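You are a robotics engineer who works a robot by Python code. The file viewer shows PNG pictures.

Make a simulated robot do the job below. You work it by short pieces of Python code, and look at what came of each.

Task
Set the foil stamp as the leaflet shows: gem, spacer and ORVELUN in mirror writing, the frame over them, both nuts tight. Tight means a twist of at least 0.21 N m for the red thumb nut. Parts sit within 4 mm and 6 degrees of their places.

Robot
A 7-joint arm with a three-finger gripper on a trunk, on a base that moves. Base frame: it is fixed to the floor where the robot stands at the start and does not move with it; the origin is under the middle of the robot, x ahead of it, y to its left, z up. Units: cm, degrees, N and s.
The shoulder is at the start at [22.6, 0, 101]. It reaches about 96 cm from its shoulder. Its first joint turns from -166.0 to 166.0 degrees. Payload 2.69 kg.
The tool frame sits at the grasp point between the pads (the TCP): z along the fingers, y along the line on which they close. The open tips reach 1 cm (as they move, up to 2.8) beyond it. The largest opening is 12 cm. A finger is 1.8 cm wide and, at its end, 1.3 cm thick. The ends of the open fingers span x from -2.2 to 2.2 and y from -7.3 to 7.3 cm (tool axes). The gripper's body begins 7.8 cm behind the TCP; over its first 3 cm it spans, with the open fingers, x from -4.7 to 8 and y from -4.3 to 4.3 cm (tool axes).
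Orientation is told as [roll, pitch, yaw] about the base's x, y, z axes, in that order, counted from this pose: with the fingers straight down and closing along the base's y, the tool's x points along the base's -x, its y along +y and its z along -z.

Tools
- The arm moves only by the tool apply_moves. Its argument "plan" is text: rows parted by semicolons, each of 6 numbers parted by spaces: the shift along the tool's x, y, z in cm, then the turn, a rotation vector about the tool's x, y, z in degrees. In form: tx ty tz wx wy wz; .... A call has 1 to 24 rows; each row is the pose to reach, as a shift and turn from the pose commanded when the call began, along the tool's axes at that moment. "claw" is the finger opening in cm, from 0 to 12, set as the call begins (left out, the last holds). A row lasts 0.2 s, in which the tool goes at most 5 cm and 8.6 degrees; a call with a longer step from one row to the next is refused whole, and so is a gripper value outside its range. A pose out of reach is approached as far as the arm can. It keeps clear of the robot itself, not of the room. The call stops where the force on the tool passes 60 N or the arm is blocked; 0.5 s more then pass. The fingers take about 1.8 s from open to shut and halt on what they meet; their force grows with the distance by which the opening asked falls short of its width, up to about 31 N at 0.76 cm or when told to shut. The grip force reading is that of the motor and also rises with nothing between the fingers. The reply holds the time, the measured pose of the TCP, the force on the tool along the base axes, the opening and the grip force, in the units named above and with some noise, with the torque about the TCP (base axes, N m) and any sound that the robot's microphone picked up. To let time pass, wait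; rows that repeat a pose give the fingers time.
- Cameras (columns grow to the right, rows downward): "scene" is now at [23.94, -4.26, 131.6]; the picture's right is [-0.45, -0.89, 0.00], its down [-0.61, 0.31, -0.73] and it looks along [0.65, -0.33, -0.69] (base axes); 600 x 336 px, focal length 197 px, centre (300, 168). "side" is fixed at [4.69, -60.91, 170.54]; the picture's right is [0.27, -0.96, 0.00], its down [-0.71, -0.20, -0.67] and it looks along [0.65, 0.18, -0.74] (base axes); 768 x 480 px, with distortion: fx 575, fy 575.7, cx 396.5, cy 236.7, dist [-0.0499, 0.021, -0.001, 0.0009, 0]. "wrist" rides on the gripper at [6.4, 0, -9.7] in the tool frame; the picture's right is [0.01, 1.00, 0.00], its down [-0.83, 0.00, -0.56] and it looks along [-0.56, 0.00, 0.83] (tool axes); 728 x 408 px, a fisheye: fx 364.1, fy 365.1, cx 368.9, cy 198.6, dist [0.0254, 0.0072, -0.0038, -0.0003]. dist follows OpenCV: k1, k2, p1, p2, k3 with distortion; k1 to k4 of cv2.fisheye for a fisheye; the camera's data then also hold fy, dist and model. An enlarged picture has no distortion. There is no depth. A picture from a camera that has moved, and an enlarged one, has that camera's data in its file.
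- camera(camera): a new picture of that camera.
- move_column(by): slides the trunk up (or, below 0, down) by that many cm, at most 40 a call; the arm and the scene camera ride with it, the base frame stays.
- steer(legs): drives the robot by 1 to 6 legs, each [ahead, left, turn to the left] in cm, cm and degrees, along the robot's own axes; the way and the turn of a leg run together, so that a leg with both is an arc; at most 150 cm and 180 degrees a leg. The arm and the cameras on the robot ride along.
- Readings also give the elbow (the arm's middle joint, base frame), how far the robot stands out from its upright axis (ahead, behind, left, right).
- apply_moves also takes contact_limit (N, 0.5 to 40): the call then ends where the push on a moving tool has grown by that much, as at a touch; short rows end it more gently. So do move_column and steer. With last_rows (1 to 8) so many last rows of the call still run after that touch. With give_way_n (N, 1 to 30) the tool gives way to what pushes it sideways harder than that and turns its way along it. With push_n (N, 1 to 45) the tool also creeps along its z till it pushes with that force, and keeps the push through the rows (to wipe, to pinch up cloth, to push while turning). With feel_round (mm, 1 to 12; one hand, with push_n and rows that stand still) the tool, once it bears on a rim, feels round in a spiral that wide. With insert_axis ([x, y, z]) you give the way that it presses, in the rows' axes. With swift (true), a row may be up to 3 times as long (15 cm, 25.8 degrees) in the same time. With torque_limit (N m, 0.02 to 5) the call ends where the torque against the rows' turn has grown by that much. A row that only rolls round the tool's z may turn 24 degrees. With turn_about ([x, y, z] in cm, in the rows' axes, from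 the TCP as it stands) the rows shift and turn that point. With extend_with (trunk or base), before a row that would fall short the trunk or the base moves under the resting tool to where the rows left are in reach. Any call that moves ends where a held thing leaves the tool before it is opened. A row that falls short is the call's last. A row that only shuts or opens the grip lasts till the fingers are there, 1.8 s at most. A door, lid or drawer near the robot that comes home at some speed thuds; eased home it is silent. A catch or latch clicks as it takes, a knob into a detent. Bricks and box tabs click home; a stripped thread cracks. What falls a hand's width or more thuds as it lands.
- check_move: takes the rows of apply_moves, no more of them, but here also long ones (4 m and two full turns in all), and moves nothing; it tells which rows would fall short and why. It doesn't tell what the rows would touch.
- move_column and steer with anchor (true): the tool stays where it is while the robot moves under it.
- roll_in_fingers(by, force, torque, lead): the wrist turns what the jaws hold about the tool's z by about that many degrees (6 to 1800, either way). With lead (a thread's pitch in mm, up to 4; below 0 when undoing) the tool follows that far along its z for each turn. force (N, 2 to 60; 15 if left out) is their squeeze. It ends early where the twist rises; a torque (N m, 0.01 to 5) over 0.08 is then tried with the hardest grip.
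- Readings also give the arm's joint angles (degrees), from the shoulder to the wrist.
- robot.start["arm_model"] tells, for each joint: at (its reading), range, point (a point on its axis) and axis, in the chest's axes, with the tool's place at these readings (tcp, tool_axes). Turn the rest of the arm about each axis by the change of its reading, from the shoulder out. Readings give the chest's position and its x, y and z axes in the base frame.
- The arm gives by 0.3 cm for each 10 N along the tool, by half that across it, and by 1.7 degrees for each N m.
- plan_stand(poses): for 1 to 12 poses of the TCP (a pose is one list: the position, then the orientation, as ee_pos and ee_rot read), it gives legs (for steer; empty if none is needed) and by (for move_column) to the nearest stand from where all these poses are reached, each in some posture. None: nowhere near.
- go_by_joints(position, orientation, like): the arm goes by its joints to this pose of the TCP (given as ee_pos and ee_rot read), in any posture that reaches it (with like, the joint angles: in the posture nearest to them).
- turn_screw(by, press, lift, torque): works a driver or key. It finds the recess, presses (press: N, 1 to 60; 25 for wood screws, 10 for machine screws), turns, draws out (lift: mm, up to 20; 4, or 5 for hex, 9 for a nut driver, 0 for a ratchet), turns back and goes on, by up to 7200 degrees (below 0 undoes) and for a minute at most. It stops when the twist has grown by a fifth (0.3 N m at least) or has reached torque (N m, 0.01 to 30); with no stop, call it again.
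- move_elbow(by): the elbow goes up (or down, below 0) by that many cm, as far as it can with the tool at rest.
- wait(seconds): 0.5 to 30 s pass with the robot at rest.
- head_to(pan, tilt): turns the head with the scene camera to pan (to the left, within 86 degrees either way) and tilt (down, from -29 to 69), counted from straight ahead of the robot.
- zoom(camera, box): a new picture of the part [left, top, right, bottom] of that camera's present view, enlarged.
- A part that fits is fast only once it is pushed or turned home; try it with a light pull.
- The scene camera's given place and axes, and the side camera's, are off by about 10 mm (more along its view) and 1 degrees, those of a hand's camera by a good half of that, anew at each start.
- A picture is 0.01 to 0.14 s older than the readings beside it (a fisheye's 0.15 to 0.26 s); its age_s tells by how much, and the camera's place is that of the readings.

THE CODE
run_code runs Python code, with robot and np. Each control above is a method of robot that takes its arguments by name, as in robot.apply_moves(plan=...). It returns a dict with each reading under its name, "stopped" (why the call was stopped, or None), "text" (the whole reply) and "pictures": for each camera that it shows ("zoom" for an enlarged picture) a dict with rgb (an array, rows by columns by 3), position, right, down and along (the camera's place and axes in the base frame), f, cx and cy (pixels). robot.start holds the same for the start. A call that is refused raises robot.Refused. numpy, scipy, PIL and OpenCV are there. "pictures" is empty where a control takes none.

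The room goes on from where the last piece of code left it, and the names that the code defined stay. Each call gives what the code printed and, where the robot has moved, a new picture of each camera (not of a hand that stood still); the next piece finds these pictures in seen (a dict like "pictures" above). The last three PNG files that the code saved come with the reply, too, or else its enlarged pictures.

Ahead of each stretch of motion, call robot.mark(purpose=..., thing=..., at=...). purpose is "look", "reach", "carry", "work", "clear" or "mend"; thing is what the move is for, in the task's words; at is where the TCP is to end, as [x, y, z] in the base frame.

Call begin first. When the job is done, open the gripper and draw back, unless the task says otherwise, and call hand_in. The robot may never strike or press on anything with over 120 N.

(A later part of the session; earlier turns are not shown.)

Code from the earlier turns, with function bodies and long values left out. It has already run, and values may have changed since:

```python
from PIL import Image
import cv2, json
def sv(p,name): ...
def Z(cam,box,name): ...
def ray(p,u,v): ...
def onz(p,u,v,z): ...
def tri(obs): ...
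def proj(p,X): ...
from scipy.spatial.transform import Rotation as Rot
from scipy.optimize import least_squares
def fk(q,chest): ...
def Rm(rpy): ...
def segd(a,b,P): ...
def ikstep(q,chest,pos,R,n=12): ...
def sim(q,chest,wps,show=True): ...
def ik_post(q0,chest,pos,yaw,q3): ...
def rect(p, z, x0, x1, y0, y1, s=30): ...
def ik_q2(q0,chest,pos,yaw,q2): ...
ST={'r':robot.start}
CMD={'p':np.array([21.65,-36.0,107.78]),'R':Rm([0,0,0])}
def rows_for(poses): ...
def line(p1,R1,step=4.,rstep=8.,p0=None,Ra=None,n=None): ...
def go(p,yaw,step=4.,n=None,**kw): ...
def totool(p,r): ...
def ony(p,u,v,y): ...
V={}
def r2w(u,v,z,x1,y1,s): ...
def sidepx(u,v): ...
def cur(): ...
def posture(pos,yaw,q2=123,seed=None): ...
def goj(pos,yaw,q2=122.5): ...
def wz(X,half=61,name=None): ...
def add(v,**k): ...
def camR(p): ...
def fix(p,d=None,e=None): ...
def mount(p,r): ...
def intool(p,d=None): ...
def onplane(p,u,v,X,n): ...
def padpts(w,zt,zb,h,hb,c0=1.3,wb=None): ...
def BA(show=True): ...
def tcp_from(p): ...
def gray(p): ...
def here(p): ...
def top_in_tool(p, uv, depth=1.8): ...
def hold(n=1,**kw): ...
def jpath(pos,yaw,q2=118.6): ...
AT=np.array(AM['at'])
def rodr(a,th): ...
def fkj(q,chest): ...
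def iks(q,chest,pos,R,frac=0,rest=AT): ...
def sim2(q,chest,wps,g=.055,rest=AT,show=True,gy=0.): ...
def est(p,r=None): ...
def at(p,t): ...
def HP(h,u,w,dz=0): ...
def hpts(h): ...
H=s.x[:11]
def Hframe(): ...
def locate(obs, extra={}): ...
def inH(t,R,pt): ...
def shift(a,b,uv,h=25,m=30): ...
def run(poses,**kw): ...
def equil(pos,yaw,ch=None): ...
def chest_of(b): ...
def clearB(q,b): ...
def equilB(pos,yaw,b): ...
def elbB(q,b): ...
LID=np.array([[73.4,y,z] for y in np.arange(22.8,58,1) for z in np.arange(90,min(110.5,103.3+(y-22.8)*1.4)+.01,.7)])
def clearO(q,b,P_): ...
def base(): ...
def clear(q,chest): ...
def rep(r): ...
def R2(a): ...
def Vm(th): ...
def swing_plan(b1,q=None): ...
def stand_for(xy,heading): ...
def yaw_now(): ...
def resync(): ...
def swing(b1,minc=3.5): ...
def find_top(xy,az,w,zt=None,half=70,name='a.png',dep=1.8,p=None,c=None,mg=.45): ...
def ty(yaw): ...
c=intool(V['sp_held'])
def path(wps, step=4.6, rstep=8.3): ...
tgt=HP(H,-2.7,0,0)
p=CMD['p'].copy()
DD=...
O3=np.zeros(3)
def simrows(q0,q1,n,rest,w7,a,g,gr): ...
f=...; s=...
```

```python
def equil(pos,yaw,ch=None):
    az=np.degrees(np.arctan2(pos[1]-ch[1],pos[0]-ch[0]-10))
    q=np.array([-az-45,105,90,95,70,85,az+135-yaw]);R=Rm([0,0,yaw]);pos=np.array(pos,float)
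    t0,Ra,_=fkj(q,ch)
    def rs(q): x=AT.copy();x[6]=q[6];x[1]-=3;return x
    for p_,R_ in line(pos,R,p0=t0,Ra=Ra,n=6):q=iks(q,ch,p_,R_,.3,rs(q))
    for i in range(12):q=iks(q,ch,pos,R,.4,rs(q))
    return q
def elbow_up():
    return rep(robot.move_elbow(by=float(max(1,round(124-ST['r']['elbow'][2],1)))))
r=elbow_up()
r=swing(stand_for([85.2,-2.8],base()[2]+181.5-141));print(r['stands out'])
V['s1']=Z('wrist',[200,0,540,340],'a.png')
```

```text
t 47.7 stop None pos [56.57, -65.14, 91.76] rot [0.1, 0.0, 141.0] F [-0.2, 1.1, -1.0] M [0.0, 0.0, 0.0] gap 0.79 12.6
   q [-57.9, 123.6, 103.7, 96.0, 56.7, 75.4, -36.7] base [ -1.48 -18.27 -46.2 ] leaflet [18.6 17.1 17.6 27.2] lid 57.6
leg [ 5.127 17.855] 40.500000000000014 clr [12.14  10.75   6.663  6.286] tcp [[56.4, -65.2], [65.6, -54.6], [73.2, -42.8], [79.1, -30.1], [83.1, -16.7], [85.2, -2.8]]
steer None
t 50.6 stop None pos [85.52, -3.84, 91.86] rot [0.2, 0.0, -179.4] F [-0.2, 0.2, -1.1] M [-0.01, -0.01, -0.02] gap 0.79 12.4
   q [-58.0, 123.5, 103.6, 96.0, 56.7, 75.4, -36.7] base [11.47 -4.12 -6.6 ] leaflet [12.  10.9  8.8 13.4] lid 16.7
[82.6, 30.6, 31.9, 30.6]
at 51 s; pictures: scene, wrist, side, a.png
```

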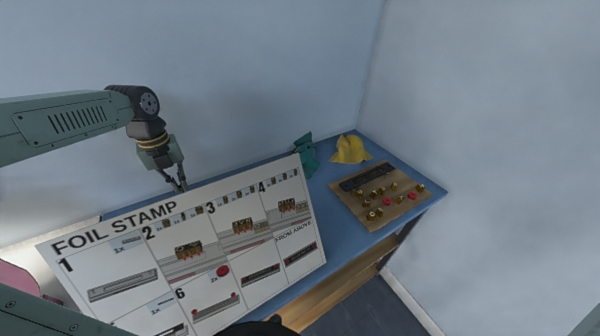

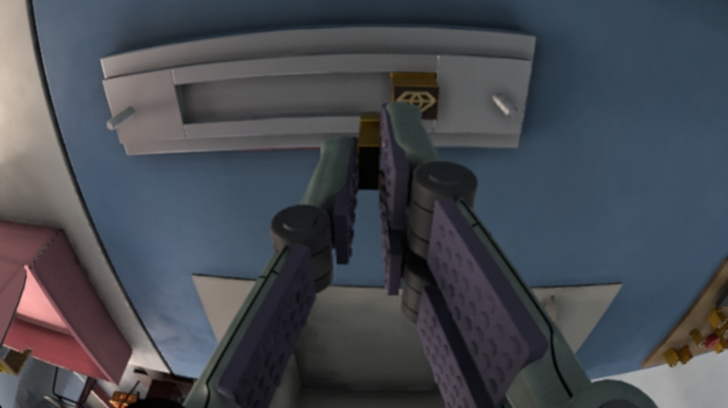

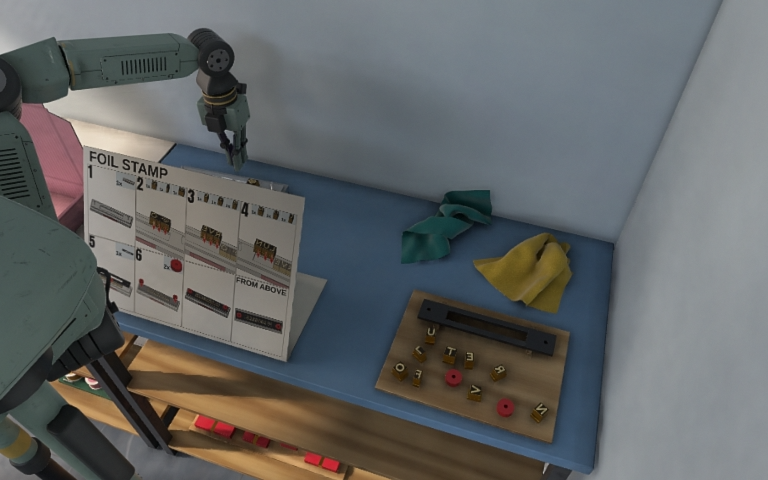

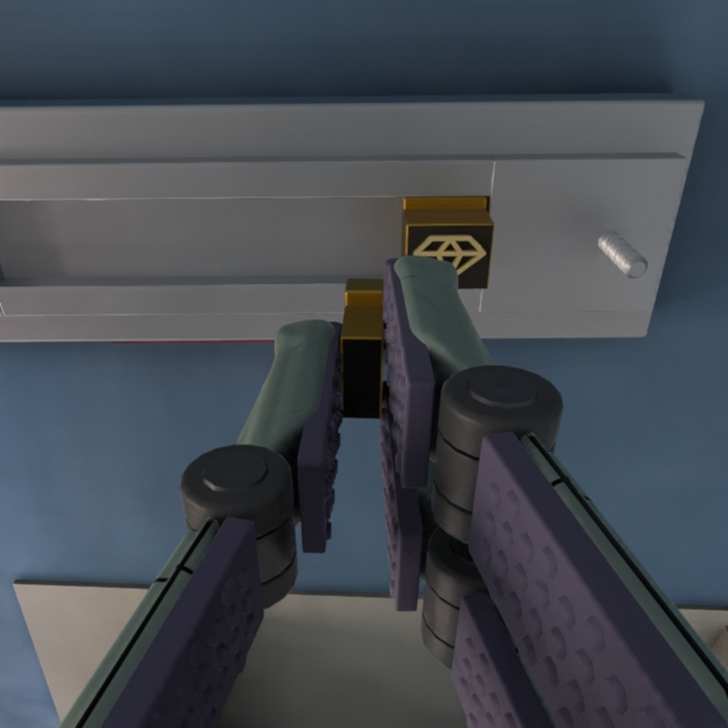

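```python
t,R=locate({'s1':dict(sRb=(491,196),jRb=(493,161),jRf=(480,311),eRb=(686,156),eRf=(654,309),tR=(638,269),sLf=(1,287))})
off=t-CMD['p']
tgt=HP(H,-2.65,-0.12,3.8+0.4)
r=go(tgt-off*[1,1,0],181.5,n=2);r=rep(robot.wait(seconds=0.5))
V['s2']=Z('wrist',[330,20,570,260],'a.png');V['s2b']=Z('wrist',[130,30,390,290],'b.png');V['s2c']=Z('wrist',[310,80,432,202],'c.png')
def pred(vs):
    for v in vs:
        c=here(V[v]);print(v,{k:tuple(int(round(a)) for a in proj(c,X)[0]) for k,X in hpts(H).items() if np.all(abs(proj(c,X)[0]-364)<364)})
pred(['s2','s2b'])
```

```text
TCP-cmd [0.072 0.012 0.07 ] rot [ 0.164 -0.022 -0.258] res [ 0.3 -0.4  1.6 -0.6  0.6 -0.2  1.4  1.8 -3.8 -0.1  0.2 -1.2 -0.8  0.6]
t 51.5 stop None pos [85.86, -2.8, 87.05] rot [0.1, -0.2, -178.7] F [-0.6, 0.5, 0.3] M [-0.02, -0.03, -0.03] gap 0.79 12.5
   q [-59.4, 113.3, 100.4, 97.2, 67.5, 77.7, -41.1] base [11.47 -4.11 -6.6 ] leaflet [ 8.   6.7  3.8 13.6] lid 11.5
t 52.0 stop None pos [85.85, -2.8, 87.07] rot [0.1, -0.1, -178.6] F [0.4, 0.2, 0.7] M [0.01, 0.01, 0.04] gap 0.79 11.7
   q [-59.4, 113.3, 100.4, 97.3, 67.5, 77.6, -41.1] base [11.47 -4.11 -6.6 ] leaflet [ 8.   6.7  3.8 13.6] lid 11.5
s2 {'sRb': (412, 314), 'sRf': (385, 459), 'jRb': (424, 254), 'jRf': (376, 506), 'eRf': (674, 507), 'tR': (695, 463)}
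s2b {'sLb': (106, 268), 'sLf': (156, 397), 'jLb': (85, 214), 'jLf': (172, 438), 'fLb': (129, 255), 'fLf': (175, 379)}
at 52 s; pictures: scene, wrist, side, a.png, b.png, c.png
```

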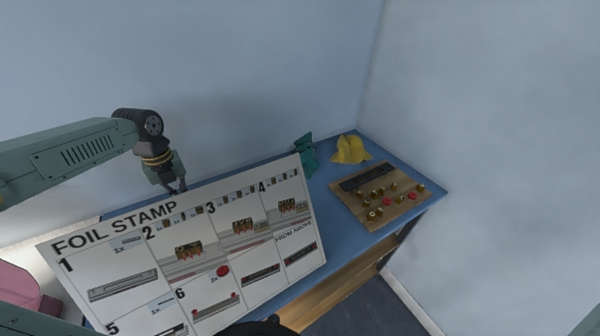

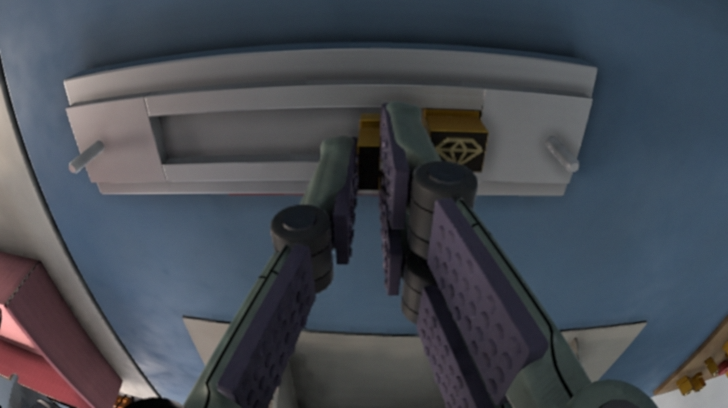

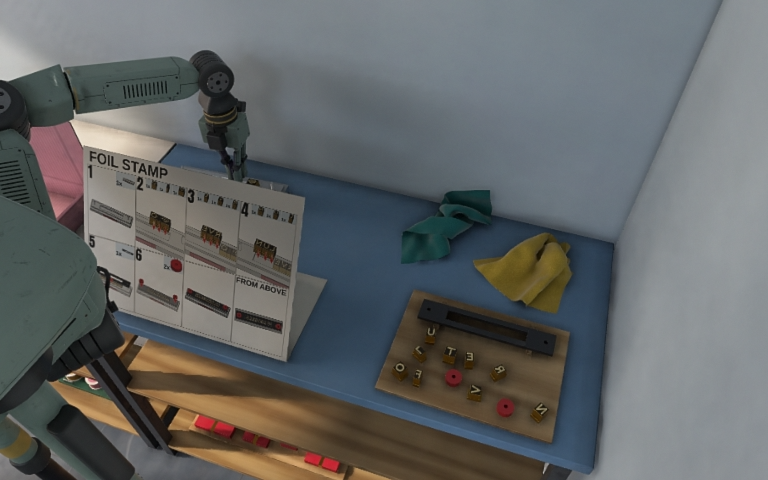

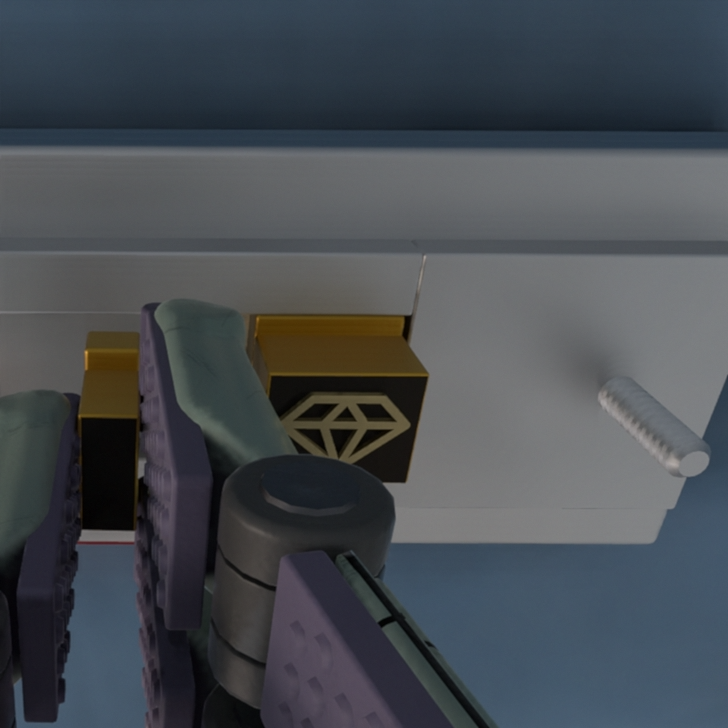

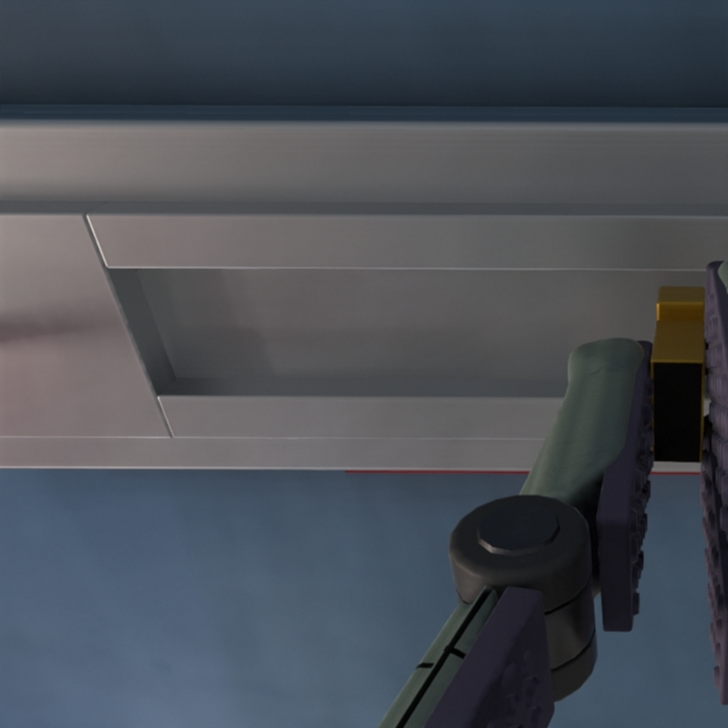

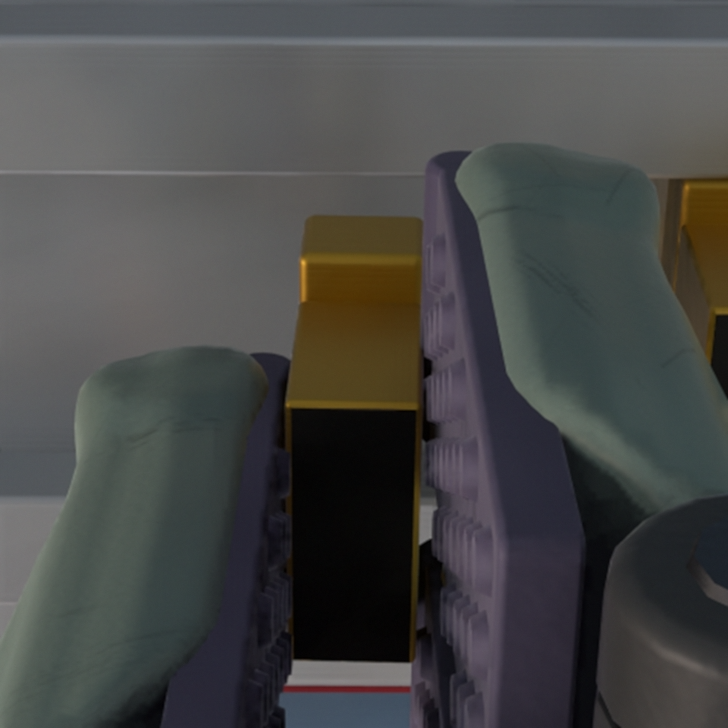

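```python
t,R=locate({'s2':dict(sRb=(413,314),jRb=(425,254),eRf=(676,509),tR=(695,464)),'s2b':dict(sLb=(106,267),sLf=(157,396),jLb=(85,214),jLf=(172,437))})
c=intool(V['s2c']);a=onz(c,355,405,1.5);b=onz(c,355,661,1.5);print(a,b,onplane(c,362,216,a+[.3,0,0],np.array([1,0,0])))
zr=(t[2]-H[2]);print('rim in tool',onz(c,300,174,zr),onz(c,40,497,zr))
e=inH(t,R,[(a[0]+b[0])/2,0,3.8]);print('spacer bottom',e)
def Hvec(u,w,z=0): return Hframe()[1].T@np.array([u,w,z])
if abs(e[1])<.12:
    p=CMD['p']+Hvec(0,-e[1])
    r=run([(p+[0,0,-.2],CMD['R']),(p+[0,0,-e[2]-.73-.05],CMD['R'])],contact_limit=4);r=rep(robot.wait(seconds=0.5))
    V['s3c']=Z('wrist',[310,80,432,202],'c.png');print(CMD['p'])
```

```text
TCP-cmd [-0.004 -0.001 -0.011] rot [0.121 0.026 0.047] res [ 0.   0.7 -0.4  0.  -0.7 -0.6  0.8 -0.2  0.1  0.2 -0.8 -0.1  0.2 -0.6  0.5  0.6]
[ 1.002 -0.024  1.5  ] [-0.786 -0.008  1.5  ] [1.302 0.017 3.808]
rim in tool [ 1.455 -0.409  4.189] [-1.055 -2.379  4.189]
spacer bottom [-2.666 -0.089  0.389]
t 53.2 stop stopped in row 2: the force on the tool changed by as much as was asked; the commanded pose now lies on the row's line, as far along as the tool got pos [85.85, -2.8, 86.46] rot [0.1, -0.3, -178.6] F [-1.5, -0.1, 0.0] M [0.02, 0.09, 0.04] gap 0.79 12.3
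   q [-59.5, 109.9, 98.3, 97.1, 70.7, 80.0, -42.3] base [11.47 -4.11 -6.6 ] leaflet [ 6.9  5.5  2.4 13.8] lid 10.1
t 53.8 stop None pos [85.85, -2.8, 86.46] rot [0.1, -0.2, -178.6] F [-0.4, -0.1, 0.0] M [-0.01, -0.01, -0.03] gap 0.79 12.2
   q [-59.6, 110.0, 98.2, 97.2, 70.8, 79.9, -42.4] base [11.47 -4.11 -6.6 ] leaflet [ 7.   5.6  2.5 13.7] lid 10.2
[85.89  -2.759 86.46 ]
at 54 s; pictures: scene, wrist, side, c.png
```

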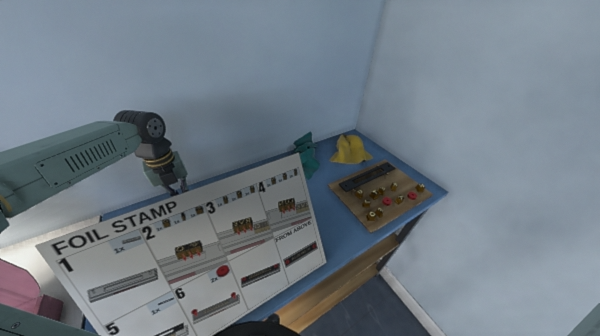

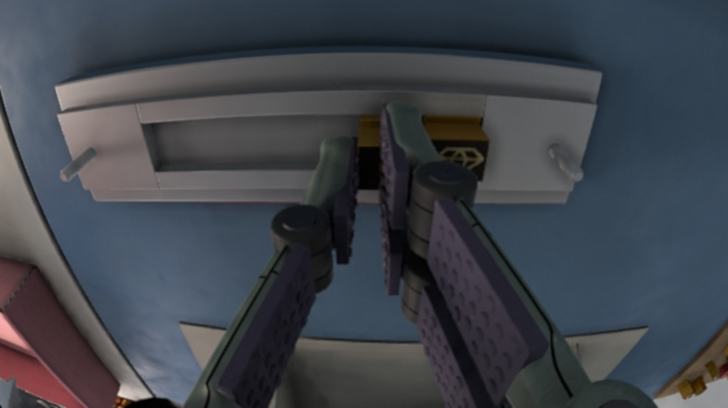

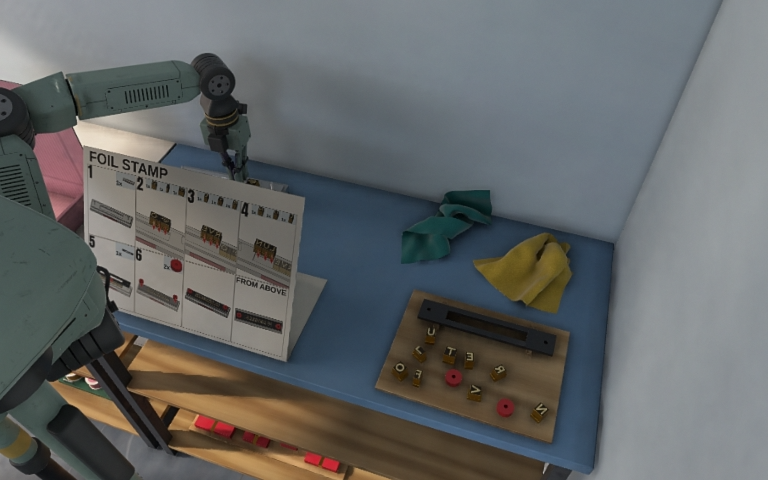

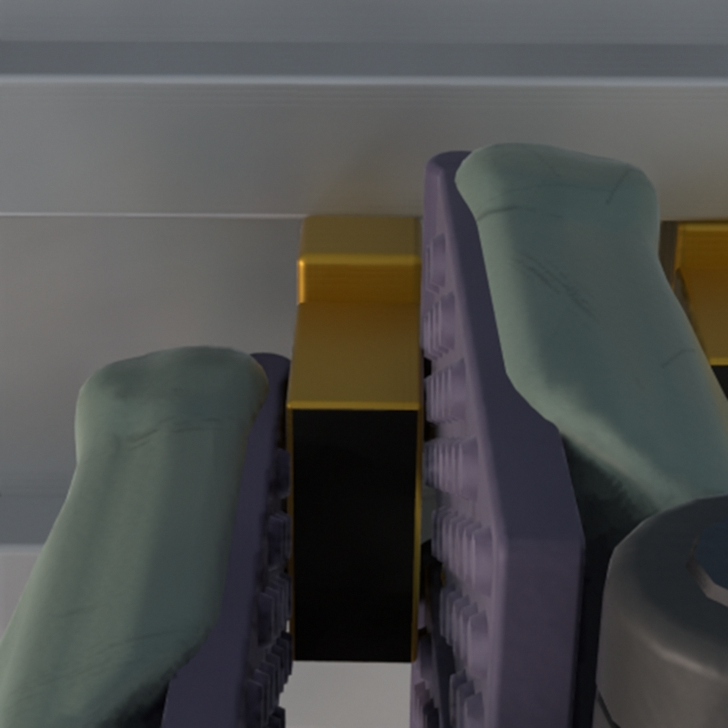

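```python
c=intool(V['s3c'])
for z in(3.6,3.7,3.8):a=onz(c,250,216,z);b=onz(c,40,546,z);print(z,a,b,a[0]-b[0])
V['s3']=Z('wrist',[330,20,570,260],'a.png');V['s3b']=Z('wrist',[130,30,390,290],'b.png')
def track(obs,new):
    return {n:{k:tuple(np.array(uv)+shift(V[v],V[n],uv,h=14,m=min(40,int(min(uv[0],728-uv[0]))-15))[:2]) for k,uv in o.items()} for (v,o),n in zip(obs.items(),new)}
o=track({'s2':dict(sRb=(413,314),jRb=(425,254)),'s2b':dict(sLb=(106,267),sLf=(157,396),jLb=(85,214),jLf=(172,437))},['s3','s3b']);print(o)
t,R=locate(o);print(inH(t,R,[.108,0,3.8]))
Image.fromarray(cv2.resize(V['s3c']['rgb'][170:330,250:450],None,fx=4,fy=4,interpolation=cv2.INTER_CUBIC)).save('c.png')
```

```text
3.6 [ 1.372 -0.728  3.6  ] [-1.146 -2.311  3.6  ] 2.517891340021209
3.7 [ 1.335 -0.733  3.7  ] [-1.202 -2.327  3.7  ] 2.536796147885525
3.8 [ 1.298 -0.738  3.8  ] [-1.258 -2.344  3.8  ] 2.55570095574984
{'s3': {'sRb': (np.int64(416), np.int64(333)), 'jRb': (np.int64(400), np.int64(271))}, 's3b': {'sLb': (np.int64(80), np.int64(283)), 'sLf': (np.int64(136), np.int64(415)), 'jLb': (np.int64(58), np.int64(229)), 'jLf': (np.int64(152), np.int64(457))}}
TCP-cmd [ 0.038 -0.252  0.077] rot [ 0.006 -0.098 -0.128] res [-13.6  -0.7  13.6  -0.1   0.9   1.5  -1.7  -1.1   0.6   1.4  -0.5  -1.2]
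[-2.915  0.046 -0.034]
at 54 s; pictures: a.png, b.png, c.png
```

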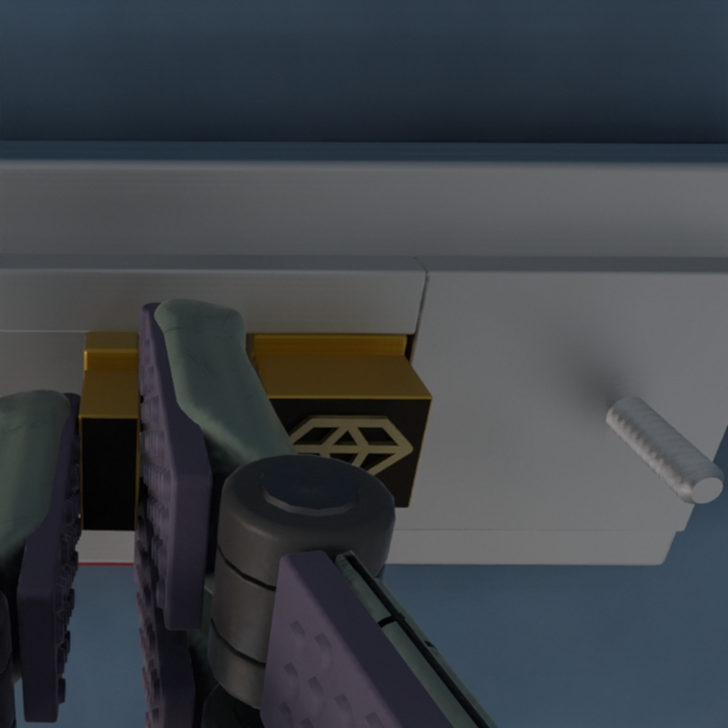

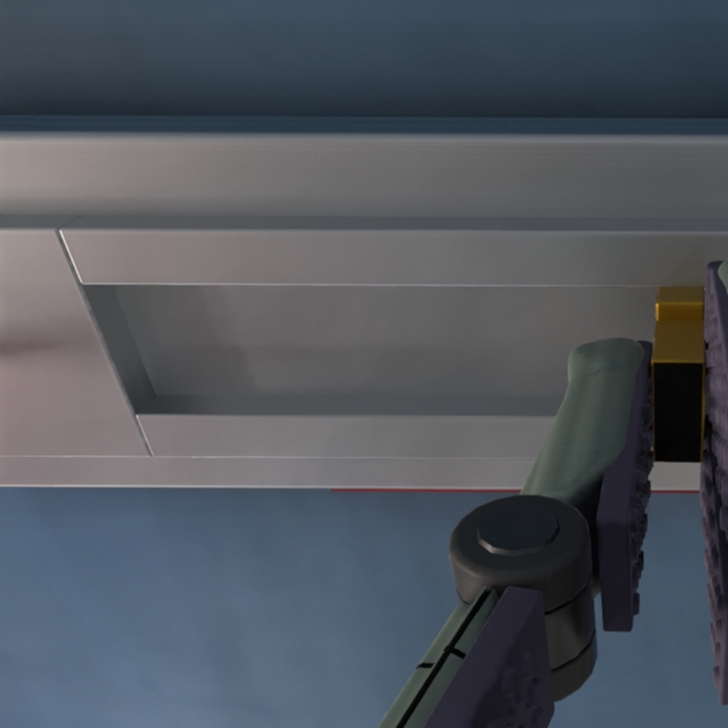

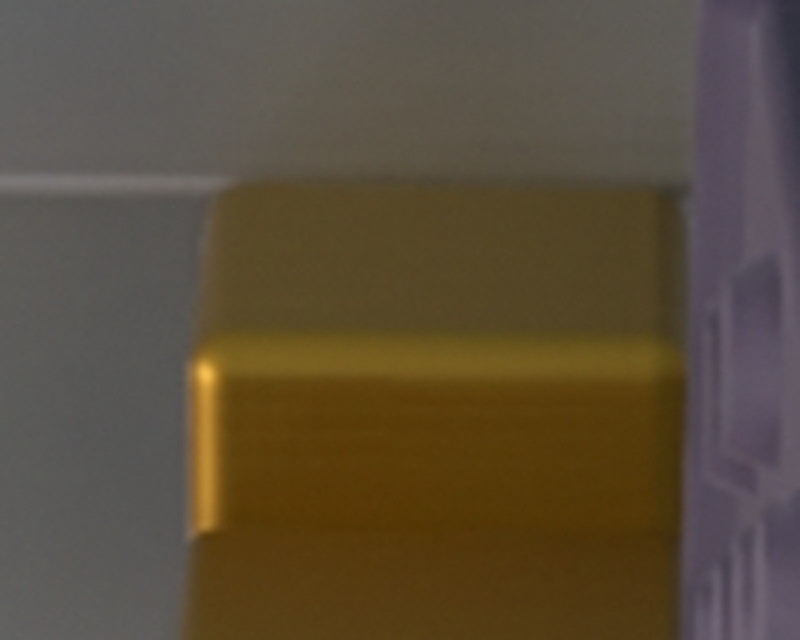

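```python
p=CMD['p']+Hvec(0,-.075)
r=run([(p,CMD['R']),(p+[0,0,-.76],CMD['R'])],contact_limit=4);r=rep(robot.wait(seconds=0.5))
V['s4c']=Z('wrist',[310,80,432,202],'c.png');print(CMD['p'])
```

```text
t 55.1 stop stopped in row 2: the force on the tool changed by as much as was asked; the commanded pose now lies on the row's line, as far along as the tool got pos [85.89, -3.01, 85.72] rot [0.1, -0.2, -178.7] F [-0.6, 0.6, -0.6] M [-0.03, -0.01, 0.0] gap 0.79 12.6
   q [-59.5, 109.5, 98.9, 97.6, 71.4, 79.3, -42.6] base [11.47 -4.11 -6.6 ] leaflet [ 6.7  5.3  2.  13.7] lid 9.9
t 55.6 stop None pos [85.89, -3.01, 85.72] rot [0.1, -0.2, -178.7] F [0.7, -0.3, -0.1] M [0.02, 0.02, -0.05] gap 0.79 11.9
   q [-59.5, 109.5, 98.9, 97.6, 71.4, 79.3, -42.6] base [11.47 -4.11 -6.6 ] leaflet [ 6.7  5.3  2.  13.7] lid 9.9
[85.815 -2.761 85.72 ]
at 56 s; pictures: scene, wrist, side, c.png
```

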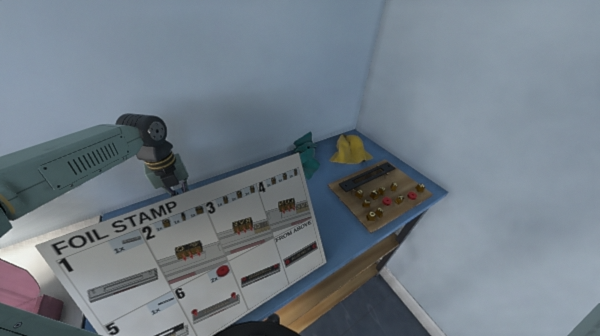

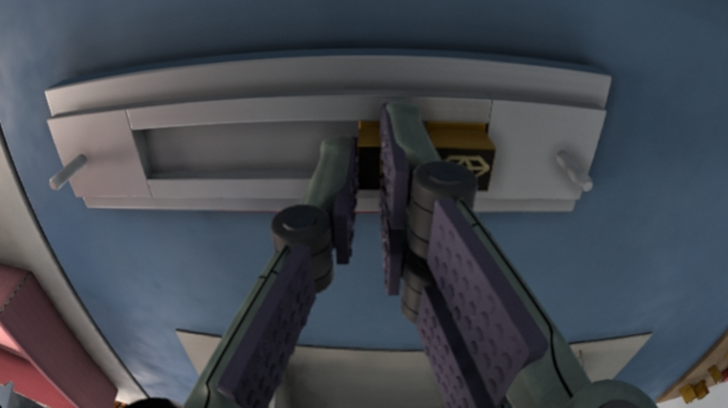

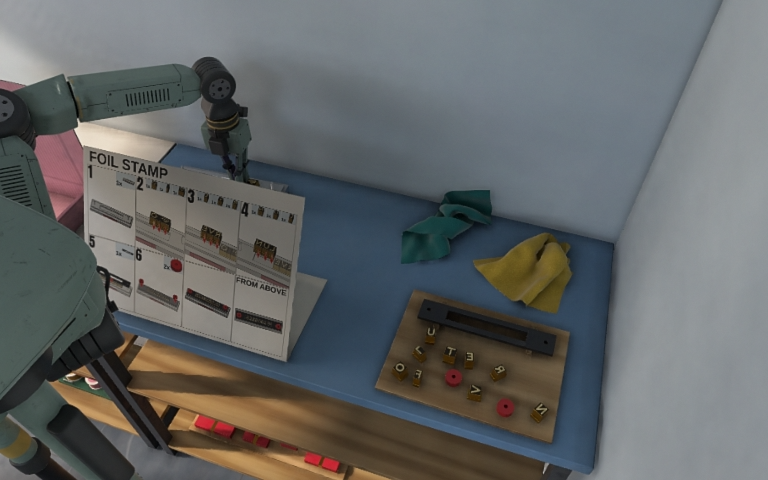

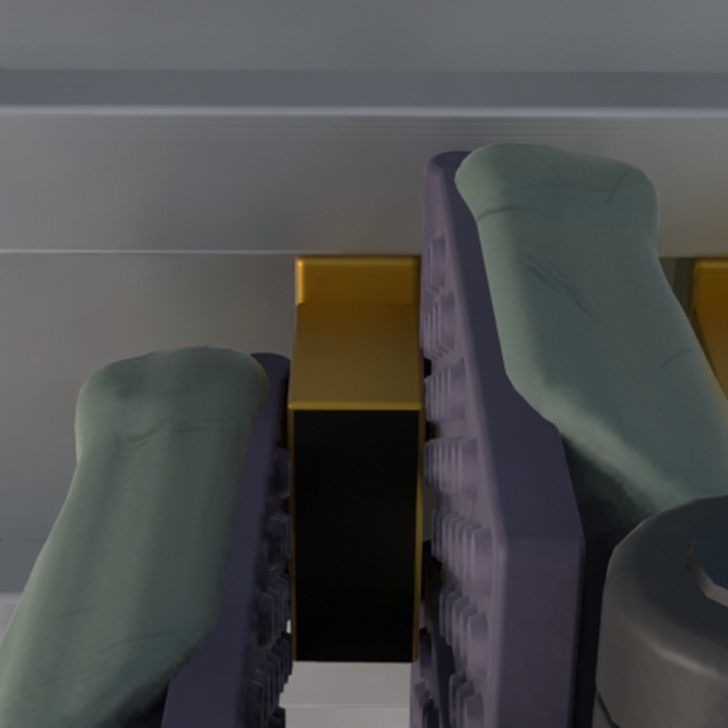

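```python
def release(thing,claw,dz=6.3):
    p=CMD['p']+[0,0,dz];robot.mark(purpose='clear',thing=thing,at=[float(x) for x in p])
    run([(CMD['p'],CMD['R']),(CMD['p']+[0,0,1.8],CMD['R']),(p,CMD['R'])],claw=claw)
    return elbow_up()
r=release('spacer',1.4)
z=Z('wrist',[280,10,480,210],'a.png')
b1=stand_for([57.5,-62],-45);print(b1,clearB(equilB([51.5,-49.3,84.6],60,b1),b1))
robot.mark(purpose='reach',thing='letter O',at=[51.55,-49.3,84.65])
r=swing(b1)
```

```text
t 57.0 stop None pos [85.84, -2.76, 92.11] rot [0.1, -0.1, -178.6] F [0.6, -0.2, -0.3] M [-0.03, 0.01, -0.03] gap 1.37 0.1
   q [-60.7, 109.4, 89.8, 95.3, 70.5, 88.4, -42.3] base [11.47 -4.11 -6.6 ] leaflet [ 7.5  6.2  4.1 13.5] lid 11.1
t 57.9 stop None pos [85.86, -2.78, 92.06] rot [-0.1, -0.1, -178.8] F [-0.4, -0.5, -0.4] M [-0.01, -0.03, 0.0] gap 1.37 0.0
   q [-58.6, 123.4, 103.8, 95.2, 56.7, 75.8, -36.0] base [11.47 -4.11 -6.6 ] leaflet [12.1 11.   8.8 13.6] lid 16.3
[ -1.602 -16.878 -45.   ] [10.414  8.914  6.604 11.762]
leg [ -6.33 -17.51] -38.4 clr [11.795 10.466  6.592  6.162] tcp [[85.8, -2.8], [83.5, -15.9], [79.3, -28.6], [73.6, -40.7], [66.3, -51.9], [57.5, -62.0]]
steer None
t 60.8 stop None pos [57.69, -62.32, 91.98] rot [0.1, -0.1, 142.8] F [-0.7, -1.2, 0.2] M [0.0, 0.02, 0.02] gap 1.37 0.0
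   q [-58.7, 123.3, 103.7, 95.1, 56.8, 75.9, -35.9] base [ -1.78 -17.15 -44.8 ] leaflet [18.4 16.9 15.7 23.9] lid 55.2
at 61 s; pictures: scene, wrist, side, a.png
```

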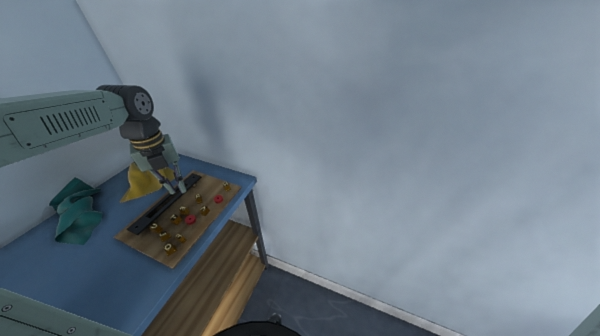

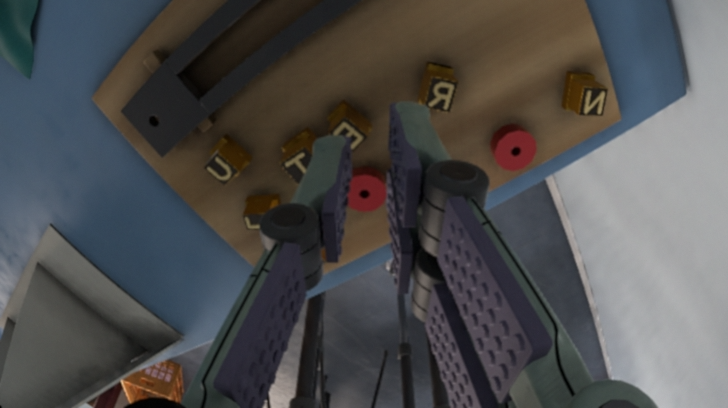

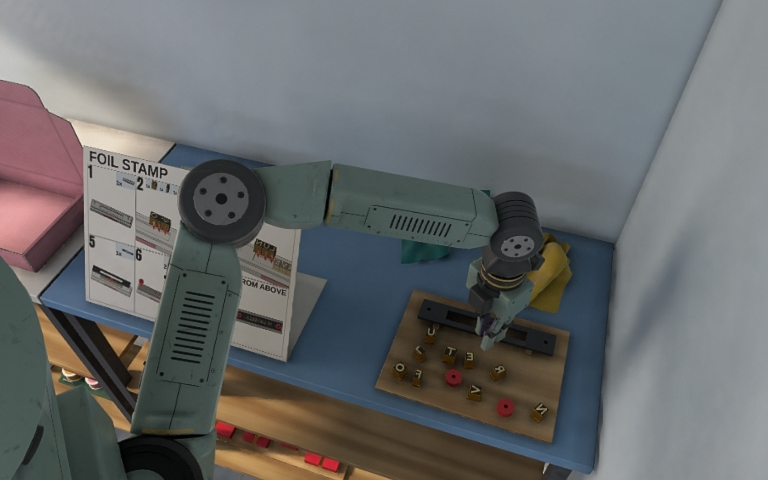

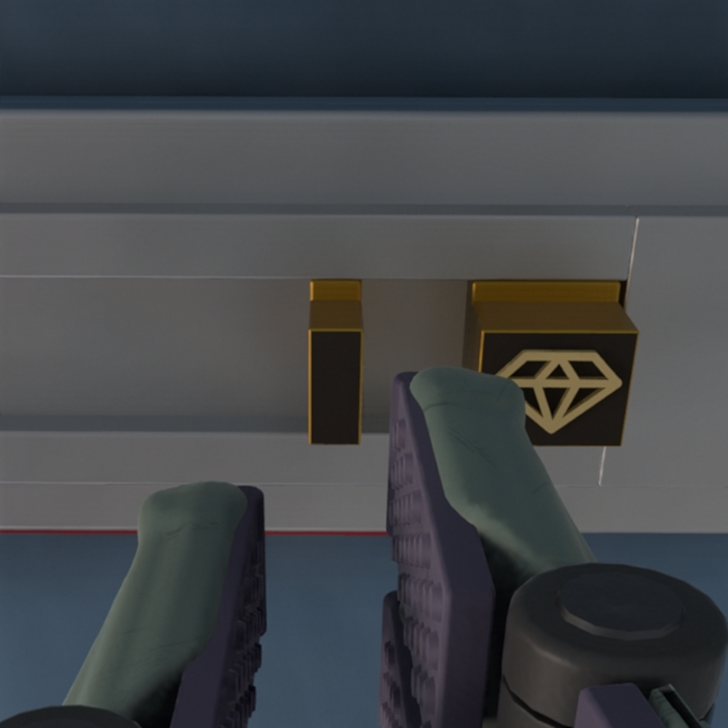

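```python
ZT=83.2
r=run(path([[52.5,-51,88.3,70],[51.55,-49.3,86.4,60]]),claw=2.8);r=rep(robot.wait(seconds=0.5))
PO=find_top([51.55,-49.3],-30,1.8)
z=Z('wrist',[220,0,520,300],'b.png')
```

```text
t 64.0 stop None pos [51.62, -49.27, 86.52] rot [0.2, 0.0, 60.3] F [-0.2, 0.3, -0.5] M [-0.04, 0.02, -0.01] gap 2.75 0.1
   q [-83.5, 101.3, 85.9, 121.5, 78.1, 87.8, 36.6] base [ -1.78 -17.15 -44.8 ] leaflet [13.5 12.   8.6 11.5] lid 40.5
t 64.5 stop None pos [51.61, -49.27, 86.51] rot [0.2, 0.0, 60.3] F [0.5, 0.4, -0.9] M [0.04, 0.03, 0.0] gap 2.75 0.1
   q [-83.5, 101.3, 85.9, 121.5, 78.1, 87.8, 36.6] base [ -1.78 -17.15 -44.8 ] leaflet [13.5 12.   8.6 11.5] lid 40.5
top [ 51.675 -49.619] az -31.0 w 2.23 d 2.19
at 65 s; pictures: scene, wrist, side, a.png, b.png
```

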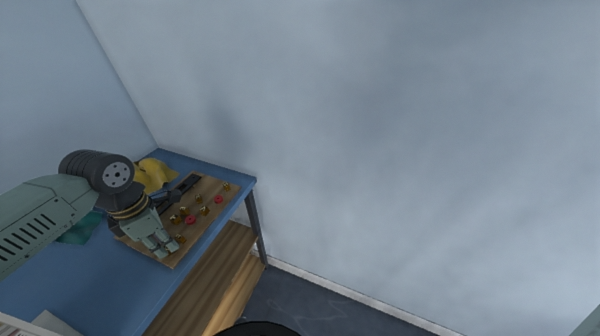

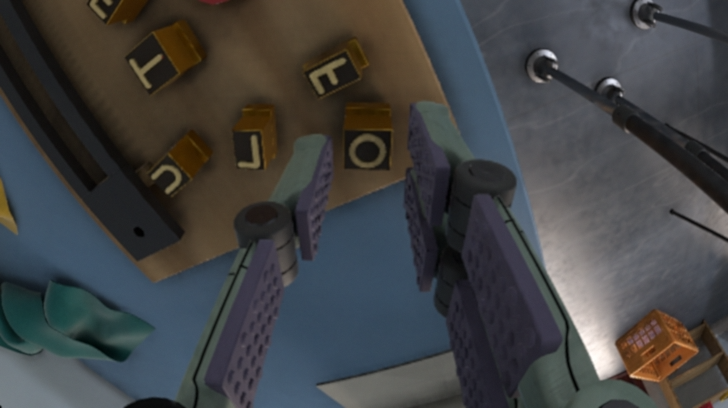

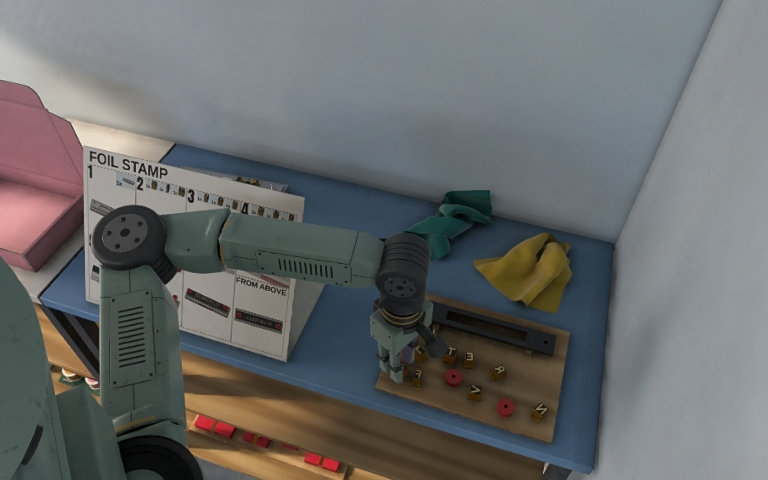

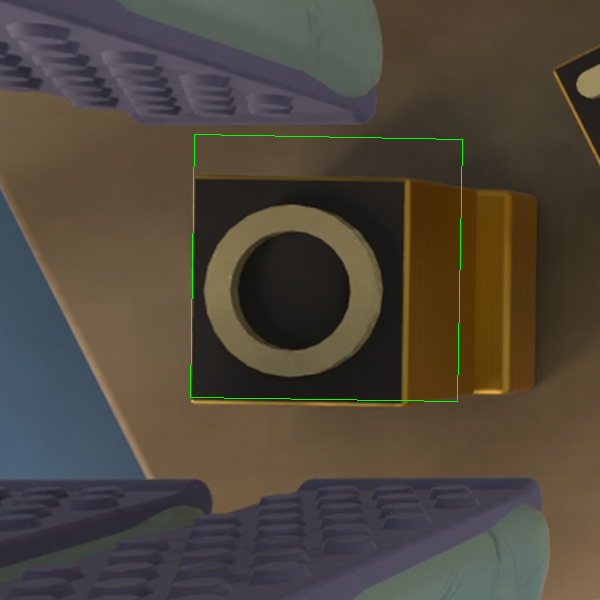

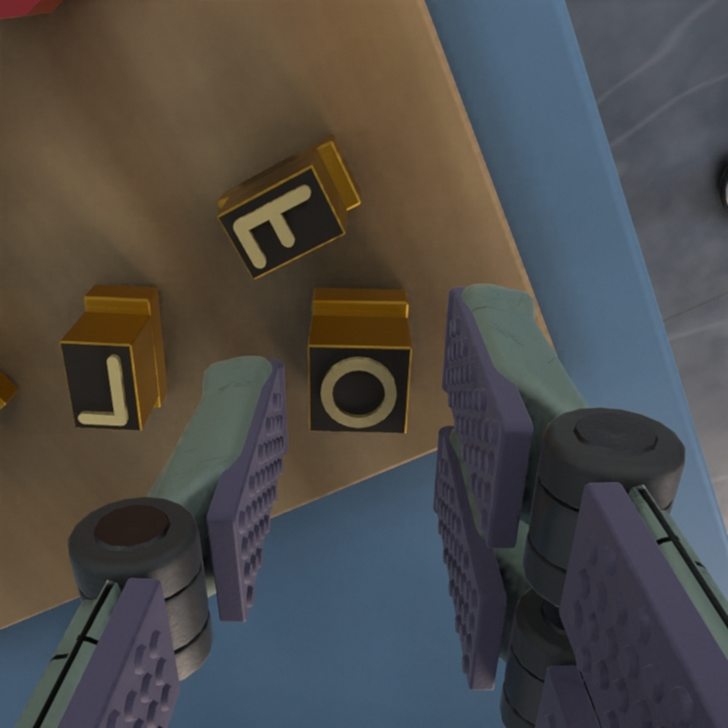

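```python
PO=find_top([51.6,-49.33],-121,1.9,mg=.2)
PF=find_top([51.2,-52.55],-2,1.35,name='b.png',mg=.3)
PL=find_top([55.7,-51.65],-126,1.35,name='c.png',mg=.3)
def poly(c,az,w,d):
    a=np.radians(az);up=np.array([np.cos(a),np.sin(a)]);rt=np.array([np.sin(a),-np.cos(a)])
    cs=[c+i*w/2*rt+j*d/2*up for i,j in((1,1),(1,-1),(-1,-1),(-1,1),(1,1))]
    return np.concatenate([np.linspace(a_,b_,30) for a_,b_ in zip(cs[:-1],cs[1:])])
def fing_clear(c,yaw,op,pts,th=1.35):
    a=np.radians(yaw);X=-(pts-c)@np.array([np.cos(a),np.sin(a)]);Y=(pts-c)@ty(yaw)
    def bx(x0,x1,y0,y1):
        dx=np.maximum(x0-X,X-x1);dy=np.maximum(y0-Y,Y-y1)
        return (np.hypot(np.maximum(dx,0),np.maximum(dy,0))+np.minimum(np.maximum(dx,dy),0)).min()
    return round(bx(-.9,.9,-op/2-th,-op/2),2),round(bx(-2.2,2.2,op/2,op/2+th),2)
for yw in(PO[1]+90,PO[1]+270):print(yw,fing_clear(PO[0],yw,2.3,poly(*PF,1.38,1.8)),fing_clear(PO[0],yw,2.3,poly(*PL,1.38,1.8)))
```

```text
top [ 51.641 -49.311] az -121.0 w 1.80 d 1.74
top [ 51.262 -52.368] az -3.0 w 1.61 d 1.71
top [ 55.827 -51.759] az -122.5 w 1.21 d 1.73
-31.0 (np.float64(-0.17), np.float64(2.93)) (np.float64(3.25), np.float64(1.99))
149.0 (np.float64(3.05), np.float64(-0.63)) (np.float64(3.29), np.float64(1.96))
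at 65 s; pictures: a.png, b.png, c.png
```

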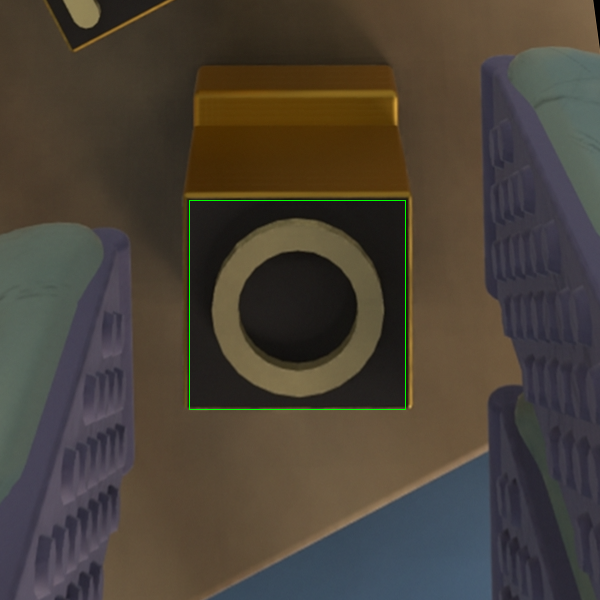

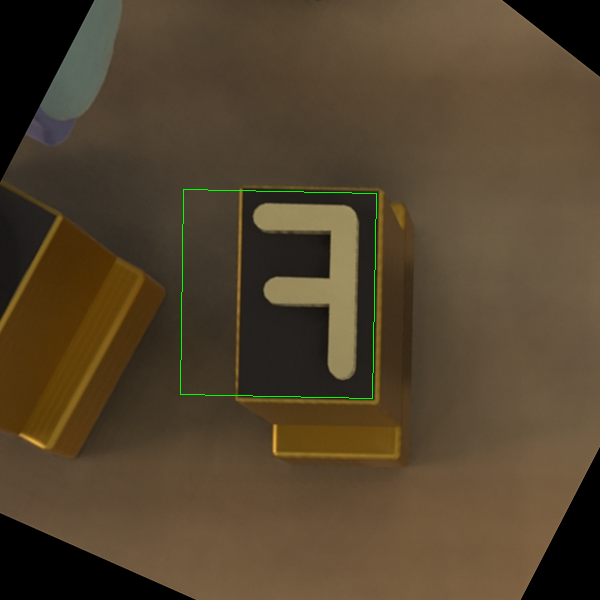

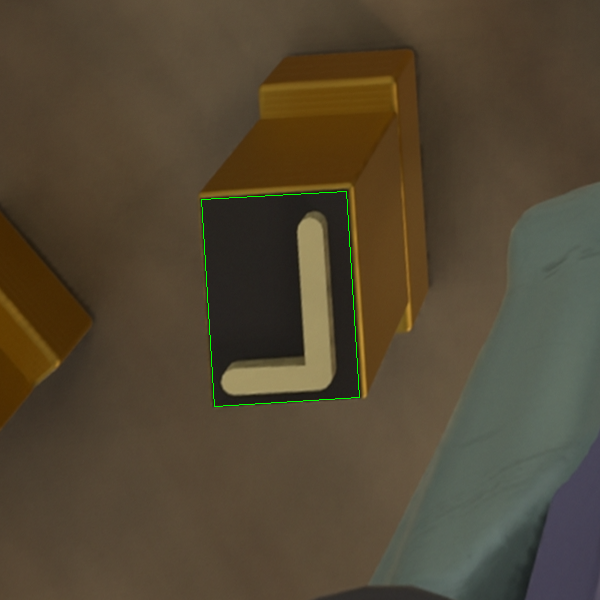

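```python
import inspect
def find_top(xy,az,w,zt=None,half=70,name='a.png',dep=1.8,p=None,c=None,mg=.35):
    zt=ZT if zt is None else zt
    if c is None:
        p=wz([*xy,zt],half=half);c=here(p)
    s=120;n=300;a=np.radians(az);up=np.array([np.cos(a),np.sin(a)]);rt=np.array([np.sin(a),-np.cos(a)])
    I,J=np.meshgrid(np.arange(-n,n),np.arange(-n,n));XY=np.array(xy)+I[...,None]/s*rt-J[...,None]/s*up
    uv=proj(c,np.c_[XY.reshape(-1,2),np.full(4*n*n,zt)]).astype(np.float32).reshape(2*n,2*n,2)
    im=cv2.remap(c['rgb'],uv[...,0],uv[...,1],cv2.INTER_CUBIC);F=cv2.GaussianBlur(im,(0,0),1.2).astype(float)+1
    ra=F[...,2]/F[...,0]
    m=(ra>.68)&(ra<1.18)&(F[...,0]<95)&(abs(I)<(w/2+mg)*s)&(abs(J)<(dep/2+mg)*s)
    m=cv2.morphologyEx(m.astype(np.uint8),cv2.MORPH_OPEN,np.ones((5,5),np.uint8))
    k,lab,st,ce=cv2.connectedComponentsWithStats(m);keep=[i for i in range(1,k) if st[i,4]>.08*st[1:,4].max() and abs(ce[i,0]-n)<(w/2-.05)*s and abs(ce[i,1]-n)<(dep/2-.05)*s]
    pts=np.argwhere(np.isin(lab,keep))[:,::-1].astype(np.float32)
    (cx,cy),(ww,hh),an=cv2.minAreaRect(pts)
    box=cv2.boxPoints(((cx,cy),(ww,hh),an))
    while an>45:an-=90;ww,hh=hh,ww
    while an<-45:an+=90;ww,hh=hh,ww
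    cv2.polylines(im,[box.round().astype(np.int32)],True,(0,255,0),1)
    if name:Image.fromarray(im).save(name)
    ctr=np.array(xy)+(cx-n)/s*rt-(cy-n)/s*up
    print('top',ctr,'az %.1f w %.2f d %.2f'%(az-an,ww/s,hh/s));return ctr,az-an
PF=find_top([51.24,-52.63],-3,1.2,name=None)
print(fing_clear(PO[0],-31,2.3,poly(*PF,1.2,1.8)))
c=PO[0];r=run(path([[*c,87,40],[*c,87,-10],[*c,86.3,-31]]),claw=2.3);r=rep(robot.wait(seconds=0.5))
PO2=find_top(PO[0],-121,1.9)
z=Z('wrist',[220,0,520,300],'b.png')
```

```text
top [ 51.249 -52.614] az -3.0 w 1.10 d 1.70
(np.float64(0.09), np.float64(3.23))
t 67.6 stop None pos [51.75, -49.23, 86.32] rot [0.0, -0.1, -31.0] F [0.1, 0.7, 0.5] M [0.01, 0.01, -0.01] gap 2.22 0.1
   q [-83.0, 95.0, 82.6, 121.4, 81.9, 93.6, 126.9] base [ -1.78 -17.15 -44.8 ] leaflet [11.2  9.7  7.3 11.4] lid 39.6
t 68.1 stop None pos [51.73, -49.24, 86.34] rot [-0.1, -0.1, -30.9] F [0.1, -0.1, -0.3] M [0.01, 0.0, -0.01] gap 2.22 0.1
   q [-83.0, 95.0, 82.6, 121.5, 81.8, 93.6, 126.7] base [ -1.78 -17.15 -44.8 ] leaflet [11.2  9.7  7.3 11.5] lid 39.6
top [ 51.605 -49.289] az -121.0 w 1.82 d 1.70
at 68 s; pictures: scene, wrist, side, a.png, b.png
```

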